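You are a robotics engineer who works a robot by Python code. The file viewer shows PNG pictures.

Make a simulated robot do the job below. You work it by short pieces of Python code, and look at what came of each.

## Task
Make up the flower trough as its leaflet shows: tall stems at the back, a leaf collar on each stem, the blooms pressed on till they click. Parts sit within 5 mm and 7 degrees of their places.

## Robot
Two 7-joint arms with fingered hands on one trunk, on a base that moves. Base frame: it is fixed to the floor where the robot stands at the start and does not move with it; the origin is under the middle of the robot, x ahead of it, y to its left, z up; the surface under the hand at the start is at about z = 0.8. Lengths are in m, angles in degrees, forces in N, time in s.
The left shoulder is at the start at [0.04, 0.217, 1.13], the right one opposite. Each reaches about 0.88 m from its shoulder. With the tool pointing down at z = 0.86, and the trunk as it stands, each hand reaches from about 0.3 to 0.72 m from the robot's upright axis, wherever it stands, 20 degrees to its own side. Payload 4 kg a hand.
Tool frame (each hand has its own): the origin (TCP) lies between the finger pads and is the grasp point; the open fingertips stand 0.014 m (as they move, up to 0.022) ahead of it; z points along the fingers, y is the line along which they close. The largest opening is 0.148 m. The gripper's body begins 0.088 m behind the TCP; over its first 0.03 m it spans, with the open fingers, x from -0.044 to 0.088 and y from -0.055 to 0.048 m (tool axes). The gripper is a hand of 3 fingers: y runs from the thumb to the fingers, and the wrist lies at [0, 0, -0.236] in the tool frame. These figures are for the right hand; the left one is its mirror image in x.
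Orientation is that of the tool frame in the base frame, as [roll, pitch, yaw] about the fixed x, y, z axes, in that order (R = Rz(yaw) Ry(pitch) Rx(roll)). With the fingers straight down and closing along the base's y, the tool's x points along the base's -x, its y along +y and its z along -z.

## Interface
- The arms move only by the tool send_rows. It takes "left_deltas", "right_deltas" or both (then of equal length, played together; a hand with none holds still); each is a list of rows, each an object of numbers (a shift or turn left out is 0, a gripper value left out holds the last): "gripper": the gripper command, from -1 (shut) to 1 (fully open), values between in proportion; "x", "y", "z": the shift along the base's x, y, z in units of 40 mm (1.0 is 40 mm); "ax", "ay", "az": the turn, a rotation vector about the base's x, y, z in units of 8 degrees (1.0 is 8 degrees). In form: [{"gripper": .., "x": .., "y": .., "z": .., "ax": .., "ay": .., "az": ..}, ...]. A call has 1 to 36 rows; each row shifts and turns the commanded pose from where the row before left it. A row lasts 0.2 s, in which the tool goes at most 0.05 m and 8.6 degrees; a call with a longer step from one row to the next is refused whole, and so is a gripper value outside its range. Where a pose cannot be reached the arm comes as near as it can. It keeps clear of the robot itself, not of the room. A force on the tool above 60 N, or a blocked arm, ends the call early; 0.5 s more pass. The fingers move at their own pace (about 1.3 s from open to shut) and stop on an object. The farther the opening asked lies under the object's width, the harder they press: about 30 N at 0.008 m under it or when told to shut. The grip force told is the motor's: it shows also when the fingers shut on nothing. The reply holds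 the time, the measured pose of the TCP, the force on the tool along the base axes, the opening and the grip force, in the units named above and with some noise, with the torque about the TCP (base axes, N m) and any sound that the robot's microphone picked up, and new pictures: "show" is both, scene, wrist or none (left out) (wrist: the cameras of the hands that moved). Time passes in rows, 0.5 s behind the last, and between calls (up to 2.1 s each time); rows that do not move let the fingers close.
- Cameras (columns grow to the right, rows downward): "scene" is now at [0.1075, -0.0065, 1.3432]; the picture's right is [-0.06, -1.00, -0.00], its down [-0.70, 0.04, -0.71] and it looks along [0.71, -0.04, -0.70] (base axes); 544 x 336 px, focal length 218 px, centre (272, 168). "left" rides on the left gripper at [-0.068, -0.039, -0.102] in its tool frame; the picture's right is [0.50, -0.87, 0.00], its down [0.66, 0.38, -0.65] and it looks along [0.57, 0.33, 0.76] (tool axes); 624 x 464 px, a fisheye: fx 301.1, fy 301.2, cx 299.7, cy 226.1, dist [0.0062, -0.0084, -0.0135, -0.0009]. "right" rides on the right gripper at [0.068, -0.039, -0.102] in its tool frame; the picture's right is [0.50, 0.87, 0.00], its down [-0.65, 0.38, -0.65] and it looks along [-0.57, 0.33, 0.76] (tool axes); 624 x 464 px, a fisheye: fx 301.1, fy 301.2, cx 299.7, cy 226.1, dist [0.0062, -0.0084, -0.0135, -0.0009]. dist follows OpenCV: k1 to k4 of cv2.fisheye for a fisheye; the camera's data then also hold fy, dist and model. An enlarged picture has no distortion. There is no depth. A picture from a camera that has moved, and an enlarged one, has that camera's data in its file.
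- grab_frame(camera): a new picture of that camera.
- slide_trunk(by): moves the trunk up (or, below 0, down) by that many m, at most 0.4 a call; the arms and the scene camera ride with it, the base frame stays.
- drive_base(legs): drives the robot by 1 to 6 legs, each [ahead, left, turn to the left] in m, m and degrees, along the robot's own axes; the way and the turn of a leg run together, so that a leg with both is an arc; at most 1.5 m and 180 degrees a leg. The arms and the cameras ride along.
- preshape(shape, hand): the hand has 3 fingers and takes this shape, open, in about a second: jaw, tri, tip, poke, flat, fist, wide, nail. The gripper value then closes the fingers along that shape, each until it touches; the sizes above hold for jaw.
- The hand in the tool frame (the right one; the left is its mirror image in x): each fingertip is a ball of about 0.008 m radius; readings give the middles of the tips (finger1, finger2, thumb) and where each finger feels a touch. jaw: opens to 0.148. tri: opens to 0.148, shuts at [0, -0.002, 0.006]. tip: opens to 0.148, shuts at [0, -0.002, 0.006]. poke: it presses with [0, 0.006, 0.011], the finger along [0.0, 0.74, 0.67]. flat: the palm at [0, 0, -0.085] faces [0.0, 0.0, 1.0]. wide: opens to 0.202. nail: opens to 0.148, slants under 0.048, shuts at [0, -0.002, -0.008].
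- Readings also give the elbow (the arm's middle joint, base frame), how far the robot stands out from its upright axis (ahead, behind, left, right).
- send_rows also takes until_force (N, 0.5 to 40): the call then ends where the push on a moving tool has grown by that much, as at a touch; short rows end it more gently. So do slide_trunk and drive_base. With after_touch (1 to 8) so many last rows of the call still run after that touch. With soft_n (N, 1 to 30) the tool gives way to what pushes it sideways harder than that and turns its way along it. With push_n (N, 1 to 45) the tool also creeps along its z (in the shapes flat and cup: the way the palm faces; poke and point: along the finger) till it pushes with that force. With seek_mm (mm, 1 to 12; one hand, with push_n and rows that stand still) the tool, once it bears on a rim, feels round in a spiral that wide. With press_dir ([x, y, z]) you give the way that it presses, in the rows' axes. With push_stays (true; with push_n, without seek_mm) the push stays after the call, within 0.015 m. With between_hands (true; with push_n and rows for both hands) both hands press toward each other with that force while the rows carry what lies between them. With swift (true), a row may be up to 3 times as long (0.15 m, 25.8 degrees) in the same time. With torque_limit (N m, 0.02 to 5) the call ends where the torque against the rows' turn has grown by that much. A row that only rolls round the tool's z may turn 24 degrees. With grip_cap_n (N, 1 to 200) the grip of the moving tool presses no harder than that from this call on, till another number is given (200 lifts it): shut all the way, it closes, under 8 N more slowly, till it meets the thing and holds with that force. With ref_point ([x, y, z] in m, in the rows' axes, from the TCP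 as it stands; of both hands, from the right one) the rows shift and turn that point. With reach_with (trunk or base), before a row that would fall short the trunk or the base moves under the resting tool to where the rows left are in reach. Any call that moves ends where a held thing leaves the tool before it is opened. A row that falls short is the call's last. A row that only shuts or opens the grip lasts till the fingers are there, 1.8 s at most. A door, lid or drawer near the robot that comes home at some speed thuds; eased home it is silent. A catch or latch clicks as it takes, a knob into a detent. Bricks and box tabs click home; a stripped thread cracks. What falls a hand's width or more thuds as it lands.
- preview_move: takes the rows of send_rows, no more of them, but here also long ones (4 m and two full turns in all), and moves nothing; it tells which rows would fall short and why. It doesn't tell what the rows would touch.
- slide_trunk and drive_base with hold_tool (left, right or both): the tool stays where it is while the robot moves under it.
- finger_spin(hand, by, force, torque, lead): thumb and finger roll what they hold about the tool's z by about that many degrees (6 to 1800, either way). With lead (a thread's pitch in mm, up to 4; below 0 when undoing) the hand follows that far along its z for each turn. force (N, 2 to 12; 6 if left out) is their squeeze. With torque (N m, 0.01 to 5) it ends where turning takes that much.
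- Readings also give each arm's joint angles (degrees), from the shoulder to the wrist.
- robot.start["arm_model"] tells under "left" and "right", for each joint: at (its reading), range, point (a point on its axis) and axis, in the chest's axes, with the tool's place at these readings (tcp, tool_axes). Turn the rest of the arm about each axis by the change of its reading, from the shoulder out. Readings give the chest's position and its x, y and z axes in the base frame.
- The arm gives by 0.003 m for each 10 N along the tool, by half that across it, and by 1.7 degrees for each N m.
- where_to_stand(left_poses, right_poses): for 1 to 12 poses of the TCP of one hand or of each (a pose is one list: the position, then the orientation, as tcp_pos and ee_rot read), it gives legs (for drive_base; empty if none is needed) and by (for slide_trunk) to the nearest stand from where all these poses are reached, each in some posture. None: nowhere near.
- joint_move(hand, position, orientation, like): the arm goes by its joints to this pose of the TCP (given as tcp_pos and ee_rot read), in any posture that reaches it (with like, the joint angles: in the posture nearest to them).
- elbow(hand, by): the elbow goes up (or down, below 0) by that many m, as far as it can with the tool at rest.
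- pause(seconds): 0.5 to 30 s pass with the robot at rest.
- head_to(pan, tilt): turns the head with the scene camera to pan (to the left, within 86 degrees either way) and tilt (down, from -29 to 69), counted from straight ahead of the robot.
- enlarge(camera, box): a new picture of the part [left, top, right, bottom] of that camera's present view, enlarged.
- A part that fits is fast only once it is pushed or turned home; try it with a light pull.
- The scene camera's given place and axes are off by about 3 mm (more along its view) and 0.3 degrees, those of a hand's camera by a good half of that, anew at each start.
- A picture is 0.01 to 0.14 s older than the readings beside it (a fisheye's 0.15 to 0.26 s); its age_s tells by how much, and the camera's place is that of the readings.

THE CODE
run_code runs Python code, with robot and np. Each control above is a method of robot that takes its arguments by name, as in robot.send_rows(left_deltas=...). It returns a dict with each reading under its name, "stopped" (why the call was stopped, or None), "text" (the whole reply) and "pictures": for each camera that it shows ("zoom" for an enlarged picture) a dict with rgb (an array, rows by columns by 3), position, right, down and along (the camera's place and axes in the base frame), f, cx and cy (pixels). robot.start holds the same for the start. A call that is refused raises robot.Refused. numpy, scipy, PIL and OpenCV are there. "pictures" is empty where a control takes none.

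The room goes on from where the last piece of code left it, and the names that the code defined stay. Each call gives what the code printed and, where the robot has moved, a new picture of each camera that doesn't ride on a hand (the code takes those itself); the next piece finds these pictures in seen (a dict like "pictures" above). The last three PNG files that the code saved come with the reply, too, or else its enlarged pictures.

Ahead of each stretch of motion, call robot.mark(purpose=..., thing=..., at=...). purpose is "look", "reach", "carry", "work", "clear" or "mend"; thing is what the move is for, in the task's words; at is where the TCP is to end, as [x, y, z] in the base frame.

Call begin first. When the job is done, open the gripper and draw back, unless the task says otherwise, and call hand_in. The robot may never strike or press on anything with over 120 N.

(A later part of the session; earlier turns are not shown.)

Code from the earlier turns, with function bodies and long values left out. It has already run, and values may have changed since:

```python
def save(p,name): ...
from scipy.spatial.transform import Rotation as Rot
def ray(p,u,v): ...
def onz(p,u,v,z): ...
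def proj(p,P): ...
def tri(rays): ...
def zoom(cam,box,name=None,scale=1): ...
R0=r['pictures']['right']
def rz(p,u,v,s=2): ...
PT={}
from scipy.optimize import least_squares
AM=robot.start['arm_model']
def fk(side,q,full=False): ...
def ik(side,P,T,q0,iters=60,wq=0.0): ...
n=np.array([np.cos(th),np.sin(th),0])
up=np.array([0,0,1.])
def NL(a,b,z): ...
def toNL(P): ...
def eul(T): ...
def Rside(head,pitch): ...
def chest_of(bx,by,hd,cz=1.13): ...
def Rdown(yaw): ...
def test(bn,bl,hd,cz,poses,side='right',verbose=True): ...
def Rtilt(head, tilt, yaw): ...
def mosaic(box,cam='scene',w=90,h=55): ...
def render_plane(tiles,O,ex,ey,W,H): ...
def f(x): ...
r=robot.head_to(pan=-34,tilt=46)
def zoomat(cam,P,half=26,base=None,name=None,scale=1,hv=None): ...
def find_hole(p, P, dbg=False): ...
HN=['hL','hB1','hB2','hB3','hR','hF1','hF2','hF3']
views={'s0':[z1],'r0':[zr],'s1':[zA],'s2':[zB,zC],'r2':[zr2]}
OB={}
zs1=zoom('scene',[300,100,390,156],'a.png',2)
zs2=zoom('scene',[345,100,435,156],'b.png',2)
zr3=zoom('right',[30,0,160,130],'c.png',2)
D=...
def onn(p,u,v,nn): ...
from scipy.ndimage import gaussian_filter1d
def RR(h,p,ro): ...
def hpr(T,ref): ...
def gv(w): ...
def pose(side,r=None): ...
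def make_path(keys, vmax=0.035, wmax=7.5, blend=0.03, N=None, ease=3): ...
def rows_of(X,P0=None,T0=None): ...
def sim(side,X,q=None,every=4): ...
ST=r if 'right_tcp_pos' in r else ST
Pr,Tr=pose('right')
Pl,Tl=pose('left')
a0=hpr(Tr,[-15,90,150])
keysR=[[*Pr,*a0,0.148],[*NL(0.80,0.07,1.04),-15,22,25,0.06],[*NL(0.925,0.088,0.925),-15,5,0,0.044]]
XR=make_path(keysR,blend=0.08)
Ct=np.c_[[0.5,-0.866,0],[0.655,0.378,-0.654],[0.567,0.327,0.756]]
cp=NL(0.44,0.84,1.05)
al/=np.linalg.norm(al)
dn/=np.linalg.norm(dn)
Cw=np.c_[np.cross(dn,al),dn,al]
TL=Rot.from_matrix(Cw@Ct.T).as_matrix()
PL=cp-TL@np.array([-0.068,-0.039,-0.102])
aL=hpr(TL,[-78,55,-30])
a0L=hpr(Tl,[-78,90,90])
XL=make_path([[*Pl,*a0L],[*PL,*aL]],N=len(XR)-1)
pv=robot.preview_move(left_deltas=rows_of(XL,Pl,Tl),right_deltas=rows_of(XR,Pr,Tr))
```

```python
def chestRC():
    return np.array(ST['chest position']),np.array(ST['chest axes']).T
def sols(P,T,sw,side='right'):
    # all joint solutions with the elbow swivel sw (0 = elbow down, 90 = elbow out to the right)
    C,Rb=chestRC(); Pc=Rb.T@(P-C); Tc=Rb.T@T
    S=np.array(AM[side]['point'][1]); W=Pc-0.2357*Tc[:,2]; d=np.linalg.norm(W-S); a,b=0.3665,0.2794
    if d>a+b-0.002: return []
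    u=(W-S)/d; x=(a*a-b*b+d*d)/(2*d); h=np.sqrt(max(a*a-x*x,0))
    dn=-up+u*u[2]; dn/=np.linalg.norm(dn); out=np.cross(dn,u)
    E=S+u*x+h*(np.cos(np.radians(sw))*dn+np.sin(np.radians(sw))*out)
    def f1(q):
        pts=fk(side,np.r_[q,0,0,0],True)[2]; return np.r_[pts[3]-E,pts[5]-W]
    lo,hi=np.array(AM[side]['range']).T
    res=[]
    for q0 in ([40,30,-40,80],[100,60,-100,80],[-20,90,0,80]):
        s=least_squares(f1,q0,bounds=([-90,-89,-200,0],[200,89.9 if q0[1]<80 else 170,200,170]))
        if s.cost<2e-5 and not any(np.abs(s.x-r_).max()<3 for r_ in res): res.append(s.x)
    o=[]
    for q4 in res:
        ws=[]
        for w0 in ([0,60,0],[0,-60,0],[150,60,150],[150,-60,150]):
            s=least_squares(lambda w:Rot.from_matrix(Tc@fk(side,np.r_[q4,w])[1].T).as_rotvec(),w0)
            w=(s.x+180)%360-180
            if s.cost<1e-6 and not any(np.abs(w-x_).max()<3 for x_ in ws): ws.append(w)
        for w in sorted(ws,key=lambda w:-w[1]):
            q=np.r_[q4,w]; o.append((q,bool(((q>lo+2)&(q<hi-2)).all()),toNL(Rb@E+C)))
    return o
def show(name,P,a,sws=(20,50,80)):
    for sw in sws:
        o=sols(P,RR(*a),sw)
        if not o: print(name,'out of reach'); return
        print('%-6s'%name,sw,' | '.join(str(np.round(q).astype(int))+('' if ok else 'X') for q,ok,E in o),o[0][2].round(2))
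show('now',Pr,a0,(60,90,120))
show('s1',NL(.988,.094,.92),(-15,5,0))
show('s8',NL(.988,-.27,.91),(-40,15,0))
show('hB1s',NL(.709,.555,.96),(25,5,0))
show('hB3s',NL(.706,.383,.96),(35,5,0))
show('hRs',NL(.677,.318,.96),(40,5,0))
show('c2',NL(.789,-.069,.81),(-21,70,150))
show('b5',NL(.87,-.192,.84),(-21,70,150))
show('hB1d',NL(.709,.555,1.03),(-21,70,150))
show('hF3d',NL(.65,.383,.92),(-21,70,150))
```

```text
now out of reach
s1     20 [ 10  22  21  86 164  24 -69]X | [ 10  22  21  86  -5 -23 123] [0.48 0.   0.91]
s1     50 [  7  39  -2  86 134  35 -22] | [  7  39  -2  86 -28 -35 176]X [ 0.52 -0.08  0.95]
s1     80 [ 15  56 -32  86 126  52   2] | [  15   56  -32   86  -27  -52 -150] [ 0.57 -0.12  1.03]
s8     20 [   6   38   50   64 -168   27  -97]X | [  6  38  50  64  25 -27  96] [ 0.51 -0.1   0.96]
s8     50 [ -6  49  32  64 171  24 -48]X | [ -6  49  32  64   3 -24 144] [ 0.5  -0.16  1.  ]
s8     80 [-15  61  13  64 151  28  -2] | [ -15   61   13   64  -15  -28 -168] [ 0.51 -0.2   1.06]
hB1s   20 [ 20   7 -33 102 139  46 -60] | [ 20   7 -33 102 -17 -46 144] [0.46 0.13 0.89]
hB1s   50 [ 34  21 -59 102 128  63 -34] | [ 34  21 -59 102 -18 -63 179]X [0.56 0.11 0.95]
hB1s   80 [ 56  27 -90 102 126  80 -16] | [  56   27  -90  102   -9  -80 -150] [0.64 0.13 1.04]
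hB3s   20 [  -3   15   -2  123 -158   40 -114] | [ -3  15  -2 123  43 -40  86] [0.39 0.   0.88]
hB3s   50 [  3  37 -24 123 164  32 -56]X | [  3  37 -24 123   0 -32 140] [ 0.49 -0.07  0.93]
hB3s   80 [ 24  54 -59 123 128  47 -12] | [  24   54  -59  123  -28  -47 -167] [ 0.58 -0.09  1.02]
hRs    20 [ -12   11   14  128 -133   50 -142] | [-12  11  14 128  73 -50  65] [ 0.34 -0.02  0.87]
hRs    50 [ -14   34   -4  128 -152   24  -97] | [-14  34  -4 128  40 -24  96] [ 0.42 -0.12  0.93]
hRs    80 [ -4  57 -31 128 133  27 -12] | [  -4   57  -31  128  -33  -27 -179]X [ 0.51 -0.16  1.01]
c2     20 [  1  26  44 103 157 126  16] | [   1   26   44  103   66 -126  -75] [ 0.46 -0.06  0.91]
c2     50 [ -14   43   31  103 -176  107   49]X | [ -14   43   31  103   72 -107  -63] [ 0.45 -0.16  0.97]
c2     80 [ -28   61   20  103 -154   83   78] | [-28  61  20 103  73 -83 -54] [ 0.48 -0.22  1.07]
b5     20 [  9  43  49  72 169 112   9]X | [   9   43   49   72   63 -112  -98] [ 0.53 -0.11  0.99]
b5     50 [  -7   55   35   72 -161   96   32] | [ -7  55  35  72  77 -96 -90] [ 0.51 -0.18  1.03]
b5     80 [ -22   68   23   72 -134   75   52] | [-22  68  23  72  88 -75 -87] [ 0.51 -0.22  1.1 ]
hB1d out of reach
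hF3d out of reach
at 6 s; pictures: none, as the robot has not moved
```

```python
def arm4(P,T,sw,side='right'):
    C,Rb=chestRC(); Pc=Rb.T@(P-C); Tc=Rb.T@T
    S=np.array(AM[side]['point'][1]); W=Pc-0.2357*Tc[:,2]; d=np.linalg.norm(W-S); a,b=0.3665,0.2794
    if d>a+b-0.002: return None,d
    u=(W-S)/d; x=(a*a-b*b+d*d)/(2*d); h=np.sqrt(max(a*a-x*x,0))
    dn=-up+u*u[2]; dn/=np.linalg.norm(dn); out=np.cross(dn,u)
    if out@np.cross(u,up)<0: out=-out
    E=S+u*x+h*(np.cos(np.radians(sw))*dn+np.sin(np.radians(sw))*out)
    def f1(q):
        pts=fk(side,np.r_[q,0,0,0],True)[2]; return np.r_[pts[3]-E,pts[5]-W]
    best=None
    for q0 in ([40,20,-20,80],[90,30,-90,80],[0,50,30,80]):
        s=least_squares(f1,q0,bounds=([-90,-89,-200,12],[200,95,200,170]))
        if best is None or s.cost<best.cost: best=s
        if s.cost<2e-5: break
    s=least_squares(lambda w:Rot.from_matrix(Tc@fk(side,np.r_[best.x,w])[1].T).as_rotvec(),[0,-60,50],bounds=([-270,-179,-400],[270,0,400]))
    w=(s.x+180)%360-180
    return np.r_[best.x,w],(toNL(Rb@E+C),best.cost+s.cost,d)
def show(name,P,a,sws=(20,45,70)):
    for sw in sws:
        q,i=arm4(P,RR(*a),sw)
        if q is None: print(name,'out of reach',i); return
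        lo,hi=np.array(AM['right']['range']).T
        print('%-6s'%name,sw,np.round(q).astype(int),'' if ((q>lo+2)&(q<hi-2)).all() else 'X',i[0].round(2),'%.0e'%i[1],round(i[2],3))
show('c2',NL(.789,-.069,.81),(-21,70,-90))
show('c4',NL(.626,-.145,.81),(-21,70,-90))
show('b5',NL(.87,-.192,.84),(-21,70,-90))
show('hB1d',NL(.709,.555,1.05),(-21,70,-90))
show('hB3d',NL(.706,.383,1.05),(-21,70,-90))
show('hF1d',NL(.65,.555,.90),(-21,70,-90))
show('hF3d',NL(.65,.383,.90),(-21,70,-90))
show('pre',NL(.90,.07,.95),(-15,8,0))
q0=np.array(ST['right_joint angles']); q1,_=arm4(NL(.90,.07,.95),RR(-15,8,0),25)
C,Rb=chestRC()
for t in np.linspace(0,1,11):
    p,T,pts,_=fk('right',q0+(q1-q0)*t,True); print(round(t,1),toNL(Rb@p+C).round(3),'wr',toNL(Rb@pts[5]+C).round(2),'el',toNL(Rb@pts[3]+C).round(2))
```

```text
c2     20 [   1   26   44  103   66 -126   45]  [ 0.46 -0.06  0.91] 9e-09 0.452
c2     45 [ -12   40   33  103   71 -110   55]  [ 0.45 -0.14  0.96] 7e-09 0.452
c2     70 [-24  55  23 103  73 -91  63]  [ 0.47 -0.21  1.03] 4e-09 0.452
c4     20 [ -14   11   71  123   82 -139   36]  [ 0.33 -0.05  0.89] 1e-08 0.366
c4     45 [ -32   19   59  123   79 -116   42]  [ 0.28 -0.14  0.94] 1e-08 0.366
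c4     70 [-49  31  50 123  74 -94  49]  [ 0.28 -0.22  1.02] 7e-09 0.366
b5     20 [   9   43   49   72   63 -112   22]  [ 0.53 -0.11  0.99] 7e-09 0.558
b5     45 [ -4  53  37  72  75 -99  29]  [ 0.51 -0.17  1.02] 6e-09 0.558
b5     70 [-17  64  27  72  84 -82  33]  [ 0.51 -0.21  1.08] 3e-09 0.558
hB1d   20 [  67  -11  -26   67   92 -179  150] X [0.55 0.34 1.11] 7e-04 0.571
hB1d   45 [  74   -1  -47   67  103 -161  149]  [0.6  0.31 1.15] 4e-09 0.571
hB1d   70 [  84    5  -70   67  107 -136  141]  [0.63 0.28 1.2 ] 3e-09 0.571
hB3d   20 [  54    6  -20  108   98 -179  144] X [0.59 0.23 1.04] 9e-02 0.433
hB3d   45 [  63   21  -40  108  133 -179  175] X [0.65 0.17 1.09] 3e-02 0.433
hB3d   70 [  78   32  -65  108  132 -156  169]  [0.69 0.13 1.18] 2e-09 0.433
hF1d   20 [  49  -10  -35   74   62 -149  130]  [0.51 0.31 1.01] 7e-09 0.551
hF1d   45 [  58   -1  -55   74   80 -141  141]  [0.57 0.28 1.05] 6e-09 0.551
hF1d   70 [  70    4  -77   74   90 -123  143]  [0.61 0.28 1.11] 4e-09 0.551
hF3d   20 [  32    6  -28  114   92 -179  150] X [0.52 0.18 0.94] 2e-02 0.409
hF3d   45 [  44   20  -48  114  118 -179  178] X [0.6  0.14 0.99] 2e-03 0.409
hF3d   70 [  61   30  -72  114  103 -141  163]  [0.66 0.12 1.08] 4e-09 0.409
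pre    20 [ -2  17  28 111  12 -41 116]  [ 0.41 -0.02  0.88] 1e-08 0.421
pre    45 [ -9  34  13 111  -6 -46 155]  [ 0.44 -0.11  0.93] 8e-09 0.421
pre    70 [ -11   52   -3  111  -14  -57 -172] X [ 0.49 -0.17  1.  ] 5e-09 0.421
0.0 [0.684 0.218 1.244] wr [0.68 0.22 1.48] el [ 0.66 -0.03  1.36]
0.1 [0.663 0.294 1.217] wr [0.69 0.25 1.45] el [0.68 0.   1.32]
0.2 [0.62  0.367 1.207] wr [0.69 0.27 1.41] el [0.69 0.03 1.27]
0.3 [0.574 0.424 1.227] wr [0.7  0.28 1.37] el [0.69 0.05 1.22]
0.4 [0.552 0.456 1.274] wr [0.71 0.28 1.33] el [0.69 0.06 1.16]
0.5 [0.578 0.46  1.328] wr [0.72 0.28 1.28] el [0.67 0.06 1.1 ]
0.6 [0.655 0.435 1.356] wr [0.72 0.25 1.22] el [0.64 0.06 1.04]
0.7 [0.762 0.381 1.33 ] wr [0.73 0.22 1.16] el [0.6  0.05 0.98]
0.8 [0.862 0.299 1.24 ] wr [0.72 0.17 1.1 ] el [0.55 0.02 0.94]
0.9 [0.915 0.193 1.102] wr [0.7  0.12 1.04] el [ 0.49 -0.    0.91]
1.0 [0.9  0.07 0.95] wr [0.67 0.05 0.98] el [ 0.42 -0.04  0.89]
at 6 s; pictures: none, as the robot has not moved
```

```python
LA,LB=NL(0.869,0.633,0.8),NL(0.808,0.2246,0.8); LE=NL(0.9517,0.203,1.0655)-LB
OBS=np.array([LA+(LB-LA)*a+LE*b for a in np.linspace(0,1,22) for b in np.linspace(0,1,16)]+[NL(0.988,0.094-0.0525*i,z) for i in range(8) for z in np.linspace(0.85,1.0,6)]+[NL(0.87,0.089-0.07*i,0.86) for i in range(6)])
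def hand_clear(P,T,obs=None):
    obs=OBS if obs is None else obs
    sp=[(0,0,0,0.035),(0,0,-0.05,0.07),(0,0,-0.1,0.06),(0.068,-0.039,-0.11,0.03),(0,0,-0.17,0.05),(0,0,-0.236,0.055)]
    return min(np.linalg.norm(obs-(P+T@np.array(s[:3])),axis=1).min()-s[3] for s in sp)
def jpath(q0,q1):
    C,Rb=chestRC(); Ps=[];cl=[]
    for t in np.linspace(0,1,21):
        p,T=fk('right',q0+(q1-q0)*t); Ps.append(Rb@p+C); cl.append(hand_clear(Ps[-1],Rb@T))
    Ps=np.array(Ps); d=Ps[-1]-Ps[0]; tt=np.clip((Ps-Ps[0])@d/(d@d),0,1)
    return np.linalg.norm(np.diff(Ps,axis=0),axis=1).sum(),np.linalg.norm(Ps-Ps[0]-tt[:,None]*d,axis=1).max(),min(cl),Ps
C,Rb=chestRC()
for Pe,ae in [(NL(.88,.04,.97),(-15,10,0)),(NL(.88,-0.02,.98),(-25,10,0))]:
    q1,_=arm4(Pe,RR(*ae),28); print('end',q1.round(),jpath(q0,q1)[:3])
    res=[]
    for P in [NL(a,b,z) for a in (0.7,0.8) for b in (0.15,0.05,-0.05) for z in (1.2,1.12)]:
        for a in [(h,p,ro) for h in (-10,30) for p in (75,55,35) for ro in (150,190)]:
            q=q0.copy()
            for t in np.linspace(0.2,1,5):
                q,e=ik('right',Rb.T@(Pr+(P-Pr)*t-C),Rb.T@RR(*(np.array([a[0],90,165+a[0]])*(1-t)+np.array(a)*t)),q,iters=15)
            if e>1e-3 or abs(q[4])>155 or q[3]>136: continue
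            L,dev,cl,_=jpath(q,q1); res.append((L+np.linalg.norm(P-Pr),dev,cl,toNL(P),a,q.round()))
    for x in sorted([x for x in res if x[1]<0.19],key=lambda x:x[0])[:5]: print(np.round(x[:3],3),*x[3:])
    print('best dev',min(x[1] for x in res))
```

```text
end [ -7.  22.  30. 117.  18. -49. 122.] (np.float64(1.1336269946453208), np.float64(0.2763170046890824), np.float64(0.04649902028923872))
best dev 0.27329860314336957
end [ -8.  23.  34. 118.  11. -54. 131.] (np.float64(1.1694195064483137), np.float64(0.2744978372910951), np.float64(0.060237102789249874))
best dev 0.2732067742840093
at 6 s; pictures: none, as the robot has not moved
```

```python
from scipy.optimize import minimize
Pe,ae=NL(.885,.055,.955),(-15,10,0)
q1,_=arm4(Pe,RR(*ae),28)
lo,hi=np.array(AM['right']['range']).T
def wd(qa,qb):
    return min(np.linalg.norm(fk('right',qa+(qb-qa)*t,True)[2][5]-np.array(AM['right']['point'][1])) for t in (0.25,0.5,0.75,1))
def cost(qm):
    a=jpath(q0,qm);b=jpath(qm,q1)
    return a[0]+b[0]+20*(max(0,a[1]-0.16)+max(0,b[1]-0.16)+max(0,0.08-a[2])+max(0,0.055-b[2])+max(0,qm[3]-132)/100)+0.001*(np.abs(qm-q0)+np.abs(q1-qm)-np.abs(q1-q0)).sum()+0.001*(np.abs(qm-q0).max()+np.abs(q1-qm).max())
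s=minimize(cost,[50,55,-50,125,-80,20,100],method='Powell',options=dict(maxfev=1500,xtol=0.5,ftol=1e-3))
qm=s.x; print(qm.round(),s.fun,q1.round())
for qa,qb in ((q0,qm),(qm,q1)):
    print(jpath(qa,qb)[:3])
    for t in np.linspace(0,1,6):
        p,T,pts,_=fk('right',qa+(qb-qa)*t,True); print(round(t,1),toNL(Rb@p+C).round(3),'wr',toNL(Rb@pts[5]+C).round(2),'el',toNL(Rb@pts[3]+C).round(2))
```

```text
[  9.  71.   3. 101. -67.  36. 125.] 1.156788545321877 [ -7.  22.  27. 115.  12. -46. 125.]
(np.float64(0.3267976231545386), np.float64(0.12416186385074854), np.float64(0.08111246282349602))
0.0 [0.684 0.218 1.244] wr [0.68 0.22 1.48] el [ 0.66 -0.03  1.36]
0.2 [0.698 0.271 1.183] wr [0.73 0.21 1.41] el [ 0.68 -0.03  1.28]
0.4 [0.711 0.307 1.147] wr [0.76 0.17 1.33] el [ 0.67 -0.06  1.2 ]
0.6 [0.742 0.314 1.138] wr [0.78 0.12 1.26] el [ 0.64 -0.09  1.15]
0.8 [0.796 0.284 1.144] wr [0.79 0.06 1.21] el [ 0.61 -0.14  1.12]
1.0 [0.86  0.219 1.161] wr [ 0.78 -0.    1.18] el [ 0.57 -0.18  1.12]
(np.float64(0.368928966794065), np.float64(0.0822024848993844), np.float64(0.043399805008151895))
0.0 [0.86  0.219 1.161] wr [ 0.78 -0.    1.18] el [ 0.57 -0.18  1.12]
0.2 [0.872 0.215 1.193] wr [0.76 0.01 1.14] el [ 0.56 -0.16  1.06]
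0.4 [0.896 0.176 1.192] wr [0.74 0.02 1.1 ] el [ 0.53 -0.14  1.01]
0.6 [0.916 0.123 1.146] wr [0.72 0.03 1.06] el [ 0.5  -0.11  0.96]
0.8 [0.917 0.078 1.061] wr [0.69 0.03 1.03] el [ 0.46 -0.08  0.92]
1.0 [0.885 0.055 0.955] wr [0.65 0.03 1.  ] el [ 0.41 -0.06  0.9 ]
at 6 s; pictures: none, as the robot has not moved
```

```python
qm=np.array([13,71,2,101,-67,36,125.])
keys=[];ref=np.array([50,90,215.])
for t in np.linspace(0,1,7):
    p,T=fk('right',q0+(qm-q0)*t)
    if t==0: P_,T_=Pr,Tr; ref=np.array([55,90.,219.6])
    else: P_,T_=Rb@p+C,Rb@T; ref=hpr(T_,ref)
    keys.append([*P_,*ref,0.148+(0.044-0.148)*min(1,t*1.5)])
print(np.array(keys).round(3))
XR=make_path(keys,blend=0.03); XL=make_path([[*Pl,*a0L],[*PL,*aL]])
N=max(len(XR),len(XL))-1
XR=make_path(keys,blend=0.03,N=N); XL=make_path([[*Pl,*a0L],[*PL,*aL]],N=N)
rl,rr=rows_of(XL,Pl,Tl),rows_of(XR,Pr,Tr)
print(N,max(np.linalg.norm([x['ax'],x['ay'],x['az']])*8 for x in rr),min(np.linalg.norm(a[:3]-b[:3]) for a,b in zip(XL,XR)))
pv=robot.preview_move(left_deltas=rl,right_deltas=rr); print(pv['text'])
if pv['text'].startswith('every row'):
    robot.mark(purpose='reach',thing='tall stem',at=[float(x) for x in XR[-1,:3]])
    ST=robot.send_rows(left_deltas=rl,right_deltas=rr,show='wrist'); print(ST['text'])
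    save(ST['pictures']['left'],'a.png'); save(ST['pictures']['right'],'b.png')
```

```text
[[  0.722  -0.041   1.242  55.     90.    219.6     0.148]
 [  0.745  -0.005   1.195  92.646  75.556 252.055   0.122]
 [  0.767   0.024   1.163  90.54   58.699 251.344   0.096]
 [  0.792   0.034   1.151  84.741  41.653 253.319   0.07 ]
 [  0.823   0.016   1.155  75.374  26.181 257.483   0.044]
 [  0.857  -0.032   1.168  62.936  13.344 263.137   0.044]
 [  0.887  -0.103   1.187  48.413   3.327 269.458   0.044]]
19 6.48281213660639 0.3504102309425911
every row is in reach
left fingertips at the last pose, as now bent (base frame): [[0.659, 0.521, 0.984], [0.749, 0.437, 1.055], [0.798, 0.551, 0.984]]
right fingertips at the last pose, as now bent (base frame): [[0.837, -0.05, 1.228], [0.943, -0.144, 1.23], [0.886, -0.103, 1.106]]
t: 11.4
left_tcp_pos: [0.7342, 0.5059, 1.0132]
left_ee_rot: [161.0, -29.6, -42.8]
left_ft_force: [-0.1, 0.1, -0.2]
left_moment: [0.0, -0.03, 0.02]
left_width: 0.1479
left_grip_force: 0.0
left_shape: jaw
left_fingertips: [[-0.0709, 0.0412, 0.0054], [0.0708, 0.0408, 0.0058], [-0.0001, -0.0818, 0.0062]]
left_joint angles: [81.1, 44.1, -77.3, 73.0, -95.1, 95.5, 23.9]
left_elbow: [0.4233, 0.6654, 1.1932]
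right_tcp_pos: [0.8838, -0.1037, 1.1887]
right_ee_rot: [93.3, 0.4, 138.3]
right_ft_force: [0.5, -0.3, -0.6]
right_moment: [-0.01, -0.03, 0.0]
right_width: 0.0445
right_grip_force: 0.1
right_shape: jaw
right_fingertips: [[0.0267, 0.0148, 0.0052], [-0.0247, 0.0152, 0.0047], [0.0001, -0.0302, 0.0063]]
right_joint angles: [10.0, 78.6, -2.8, 102.6, -48.4, 27.1, 115.7]
right_elbow: [0.4658, -0.3846, 1.1619]
left joints allow a turn about the tool's z of: [190.0, -150.0]
right joints allow a turn about the tool's z of: [80.0, -300.0]
trunk travel left (down, up): [-0.4, 0.105]
robot x, y, heading: [0.2355, 0.1478, 15.6]
stands out: [0.661, 0.276, 0.52, 0.641]
chest position: [0.2406, 0.1476, 1.2292]
chest axes: [[0.9638, 0.2666, -0.0038], [-0.2666, 0.9638, 0.0008], [0.0039, 0.0003, 1.0]]
head pan, tilt: [-33.9, 45.9]
at 11 s; pictures: scene, a.png, b.png
```

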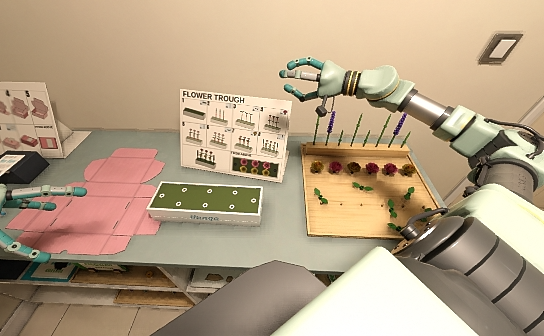

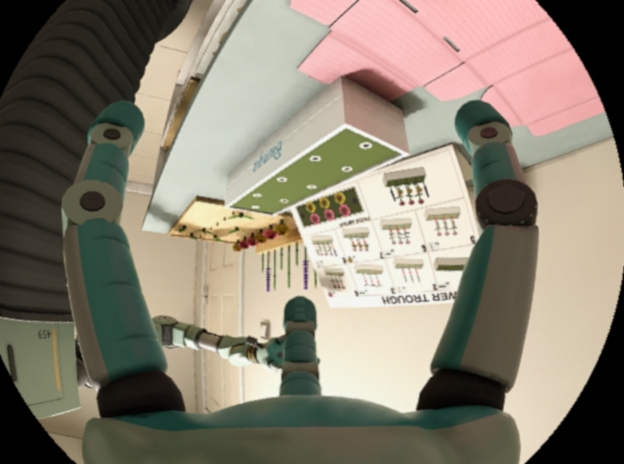

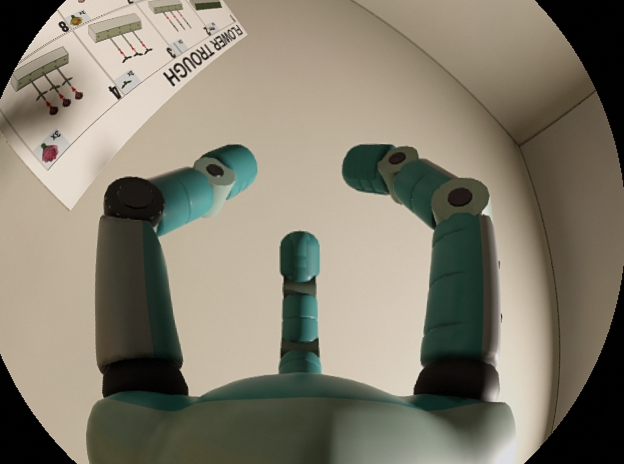

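```python
zh=zoom('scene',[270,50,360,120],'a.png',2)
zh2=zoom('right',[80,100,520,420],'b.png',2)
C,Rb=chestRC()
qa=np.array(ST['right_joint angles'])
for Pe,ae,sw in [(NL(.885,.055,.955),(-15,10,0),28)]:
    q1,_=arm4(Pe,RR(*ae),sw); print(q1.round(),jpath(qa,q1)[:3])
    for t in np.linspace(0,1,11):
        p,T,pts,_=fk('right',qa+(q1-qa)*t,True); print(round(t,1),toNL(Rb@p+C).round(3),round(hand_clear(Rb@p+C,Rb@T),3),'wr',toNL(Rb@pts[5]+C).round(2),'el',toNL(Rb@pts[3]+C).round(2))
print(toNL(np.array(ST['right_tcp_pos'])))
```

```text
[ -7.  22.  27. 115.  12. -46. 125.] (np.float64(0.3585211090865043), np.float64(0.06943631463007197), np.float64(0.043387049798761596))
0.0 [0.859 0.219 1.191] 0.102 wr [ 0.78 -0.    1.2 ] el [ 0.57 -0.19  1.16]
0.1 [0.866 0.222 1.202] 0.101 wr [0.77 0.01 1.18] el [ 0.57 -0.18  1.13]
0.2 [0.877 0.216 1.208] 0.098 wr [0.76 0.02 1.16] el [ 0.57 -0.17  1.1 ]
0.3 [0.889 0.201 1.206] 0.091 wr [0.75 0.02 1.14] el [ 0.56 -0.16  1.06]
0.4 [0.902 0.181 1.196] 0.08 wr [0.74 0.03 1.11] el [ 0.54 -0.15  1.03]
0.5 [0.913 0.158 1.175] 0.07 wr [0.73 0.03 1.09] el [ 0.53 -0.14  1.  ]
0.6 [0.921 0.133 1.144] 0.064 wr [0.72 0.03 1.07] el [ 0.51 -0.12  0.98]
0.7 [0.923 0.109 1.105] 0.067 wr [0.71 0.03 1.05] el [ 0.49 -0.11  0.95]
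0.8 [0.918 0.087 1.059] 0.057 wr [0.69 0.03 1.03] el [ 0.46 -0.09  0.93]
0.9 [0.906 0.068 1.008] 0.051 wr [0.67 0.03 1.01] el [ 0.44 -0.07  0.91]
1.0 [0.885 0.055 0.955] 0.043 wr [0.65 0.03 1.  ] el [ 0.41 -0.06  0.9 ]
[0.8623 0.2199 1.1887]
at 11 s; pictures: a.png, b.png
```

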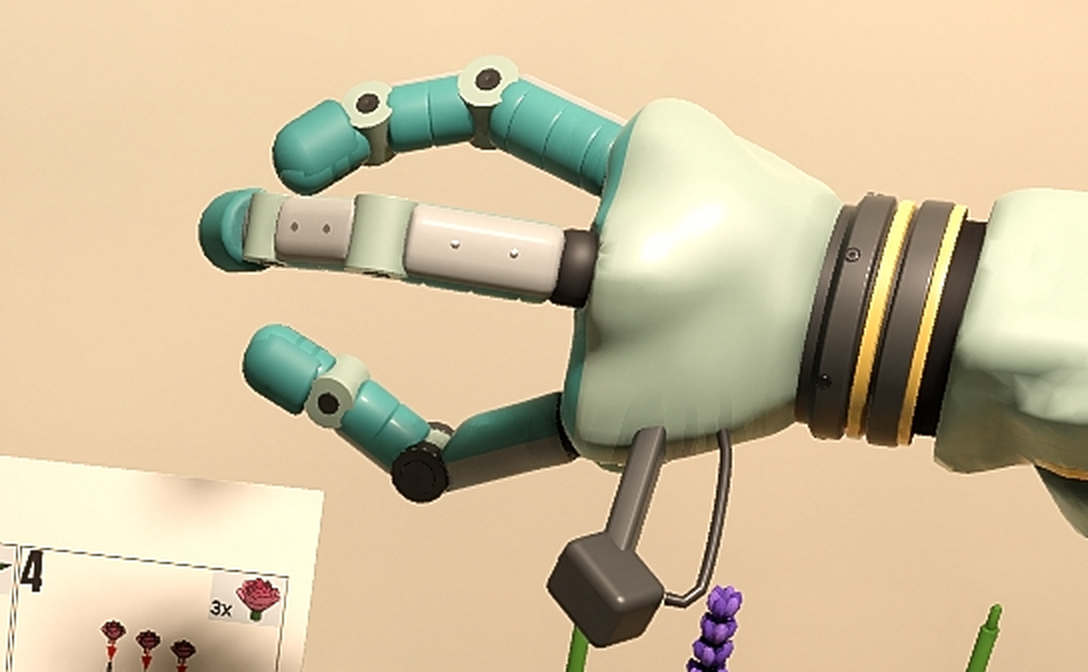

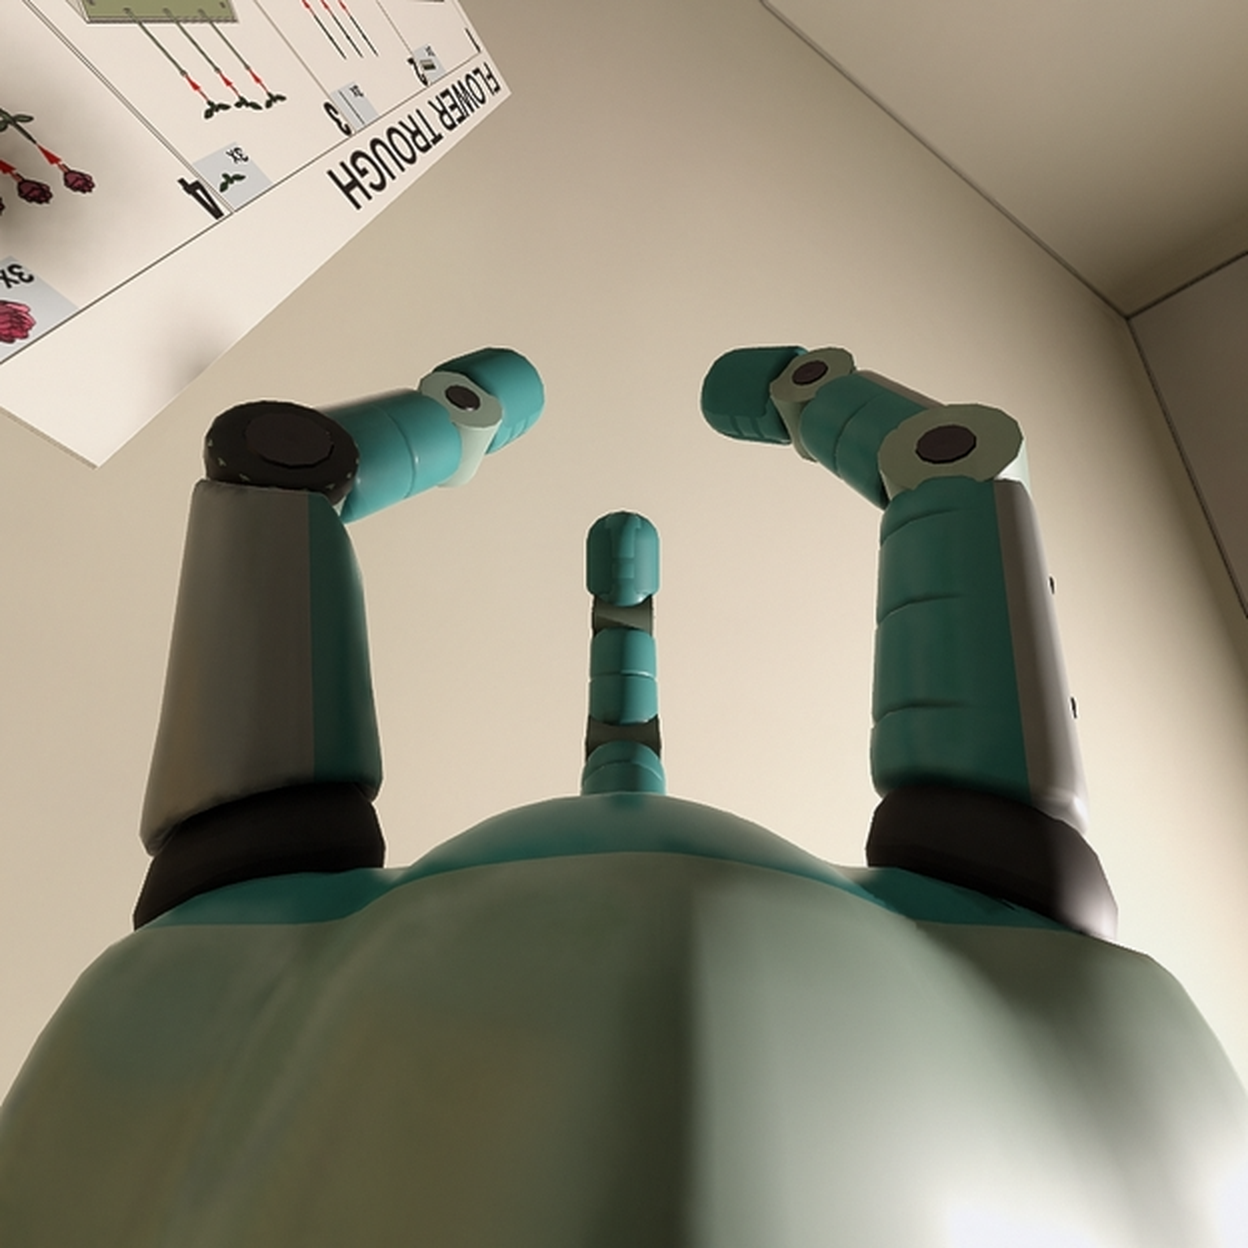

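```python
Pe,ae=NL(.895,.08,.95),(-15,10,0)
q1,_=arm4(Pe,RR(*ae),28); print(q1.round(),jpath(qa,q1)[:3])
robot.mark(purpose='reach',thing='tall stem',at=[float(x) for x in Pe])
ST=robot.joint_move(hand='right',position=[float(x) for x in Pe],orientation=[float(x) for x in eul(RR(*ae))],like=[float(x) for x in q1])
print(ST['text'])
Rf=robot.grab_frame(camera='right')['pictures']['right']; save(Rf,'a.png')
zz=zoom('right',[150,80,450,380],'b.png',2)
```

```text
[ -4.  23.  22. 113.   6. -47. 131.] (np.float64(0.34250443109293566), np.float64(0.06591634414359375), np.float64(0.03251624793642362))
t: 14.7
left_tcp_pos: [0.7353, 0.5056, 1.0122]
left_ee_rot: [160.9, -29.6, -42.8]
left_ft_force: [-0.4, -0.4, -0.3]
left_moment: [0.04, -0.01, 0.02]
left_width: 0.1479
left_grip_force: 0.1
left_shape: jaw
left_fingertips: [[-0.0709, 0.0412, 0.0054], [0.0708, 0.0408, 0.0058], [-0.0001, -0.0818, 0.0062]]
left_joint angles: [81.2, 44.1, -77.4, 72.8, -95.1, 95.5, 23.8]
left_elbow: [0.4233, 0.6654, 1.1932]
right_tcp_pos: [0.8641, -0.2455, 0.951]
right_ee_rot: [178.8, -79.8, -13.6]
right_ft_force: [0.8, 0.3, 0.4]
right_moment: [-0.04, 0.01, 0.0]
right_width: 0.0445
right_grip_force: 0.1
right_shape: jaw
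right_fingertips: [[0.0267, 0.0148, 0.0052], [-0.0247, 0.0152, 0.0047], [0.0001, -0.0302, 0.0063]]
right_joint angles: [-4.5, 23.1, 22.2, 113.6, 7.1, -47.4, 130.4]
right_elbow: [0.3739, -0.198, 0.8978]
trunk travel left (down, up): [-0.4, 0.105]
robot x, y, heading: [0.2355, 0.1478, 15.6]
stands out: [0.662, 0.276, 0.521, 0.58]
chest position: [0.2402, 0.1495, 1.2279]
chest axes: [[0.9638, 0.2666, -0.0037], [-0.2666, 0.9638, 0.0001], [0.0036, 0.0009, 1.0]]
head pan, tilt: [-33.9, 45.9]
at 15 s; pictures: scene, a.png, b.png
```

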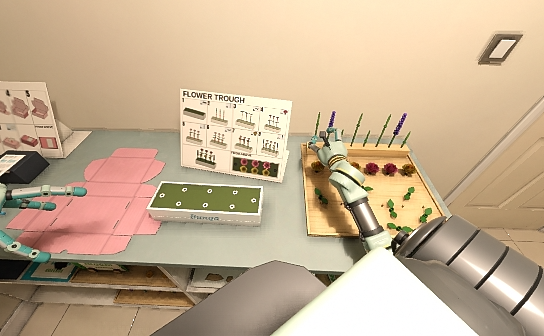

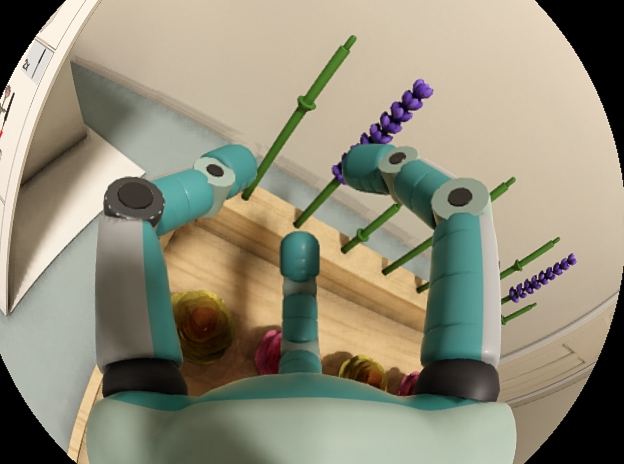

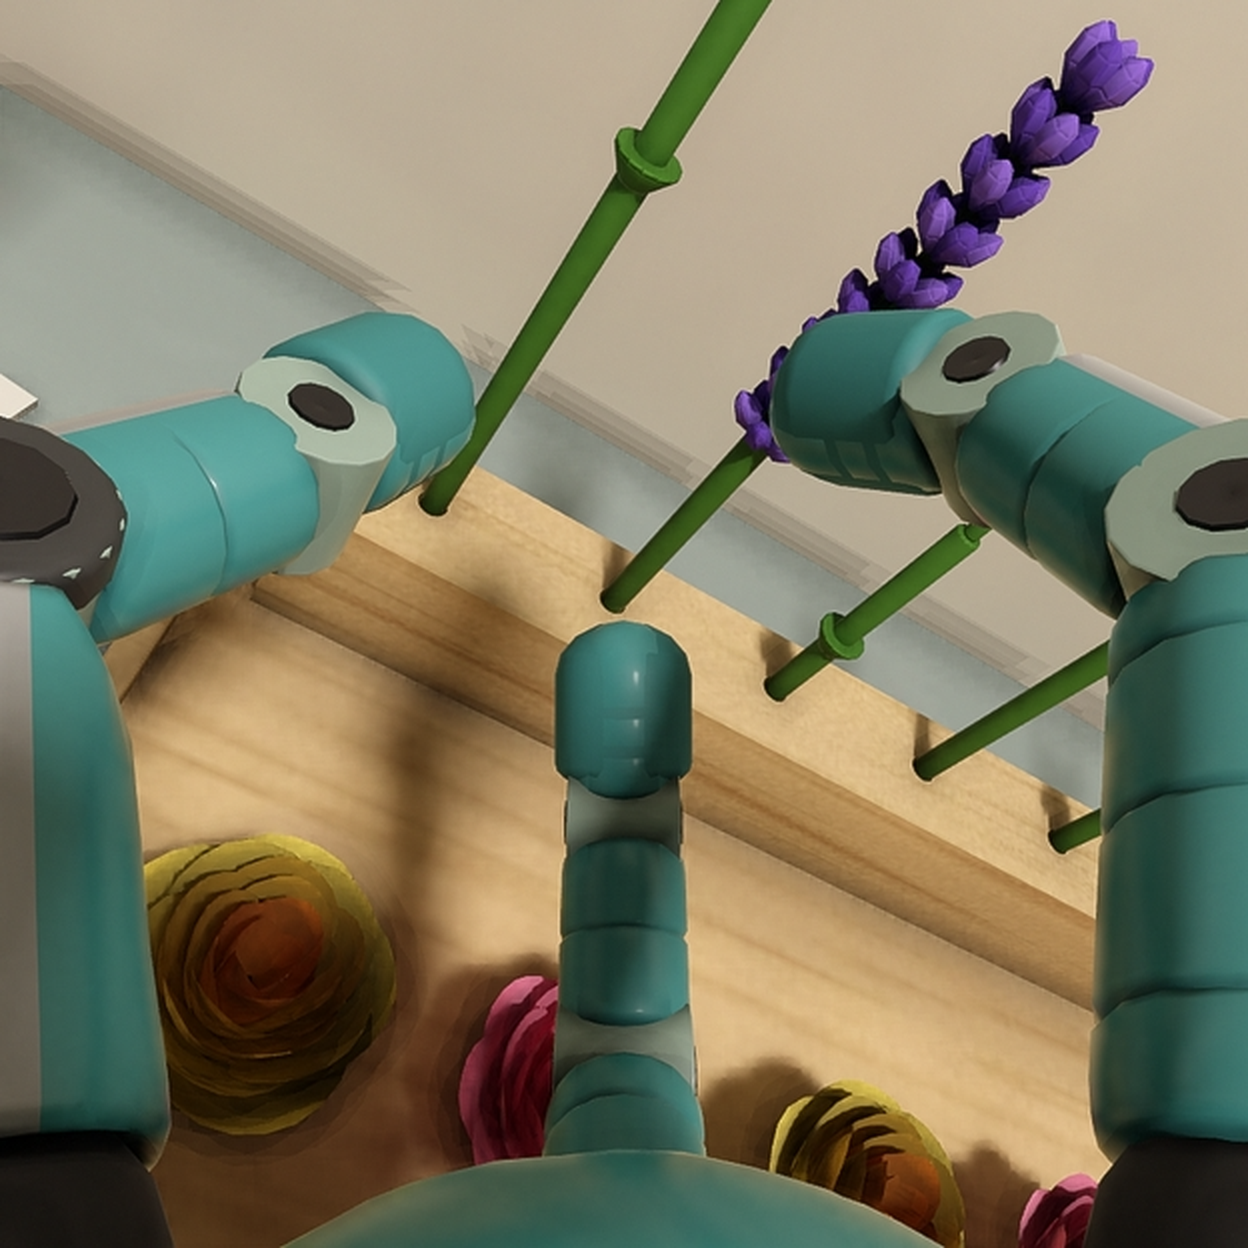

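```python
Lf=robot.grab_frame(camera='left')['pictures']['left']
zl1=zoom('left',[280,120,385,225],'a.png',2); zl2=zoom('left',[220,135,325,240])
zs3=zoom('scene',[145,170,235,225]); zs4=zoom('scene',[185,172,275,227])
views.update({'l3':[zl1,zl2],'s3':[zs3,zs4]})
for vn in ['l3','s3']:
    for h in HN:
        for p in views[vn]:
            q=find_hole(p,PT[h])
            if q is not None: OB[(vn,h)]=(p,q); break
print([k for k in OB if k[0] in('l3','s3')])
zr4=zoom('right',[270,25,375,130],'b.png',2)
zr5=zoom('right',[455,160,580,285],'c.png',2)
for nm,p in (('R',Rf),('L',Lf)):
    P,T=pose('right' if nm=='R' else 'left'); print(T.T@(p['position']-P),T.T@p['right'],T.T@p['down'],T.T@p['along'])
P,T=pose('right',robot.start); p=R0; print(T.T@(p['position']-P),T.T@p['right'],T.T@p['down'],T.T@p['along'])
print(repr(Rf['position'][0]),repr(Rf['along'][0]),zz['f'],zz['cx'])
```

```text
[('l3', 'hL'), ('l3', 'hB1'), ('l3', 'hB2'), ('l3', 'hB3'), ('l3', 'hR'), ('l3', 'hF1'), ('l3', 'hF2'), ('l3', 'hF3'), ('s3', 'hL'), ('s3', 'hB1'), ('s3', 'hB2'), ('s3', 'hB3'), ('s3', 'hR'), ('s3', 'hF1'), ('s3', 'hF2'), ('s3', 'hF3')]
[ 0.0684 -0.0378 -0.1023] [ 0.4999  0.8662 -0.0025] [-0.6561  0.3768 -0.6538] [-0.5654  0.3283  0.7567]
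[-0.0684 -0.0391 -0.1037] [ 0.4988 -0.8667  0.0003] [ 0.6559  0.3773 -0.654 ] [0.5666 0.3264 0.7565]
[ 0.0679 -0.0411 -0.1017] [0.5016 0.8651 0.0017] [-0.6541  0.3806 -0.6538] [-0.5661  0.3269  0.7567]
np.float64(0.7882) np.float64(0.5389) 515.6 311.0
at 15 s; pictures: a.png, b.png, c.png
```

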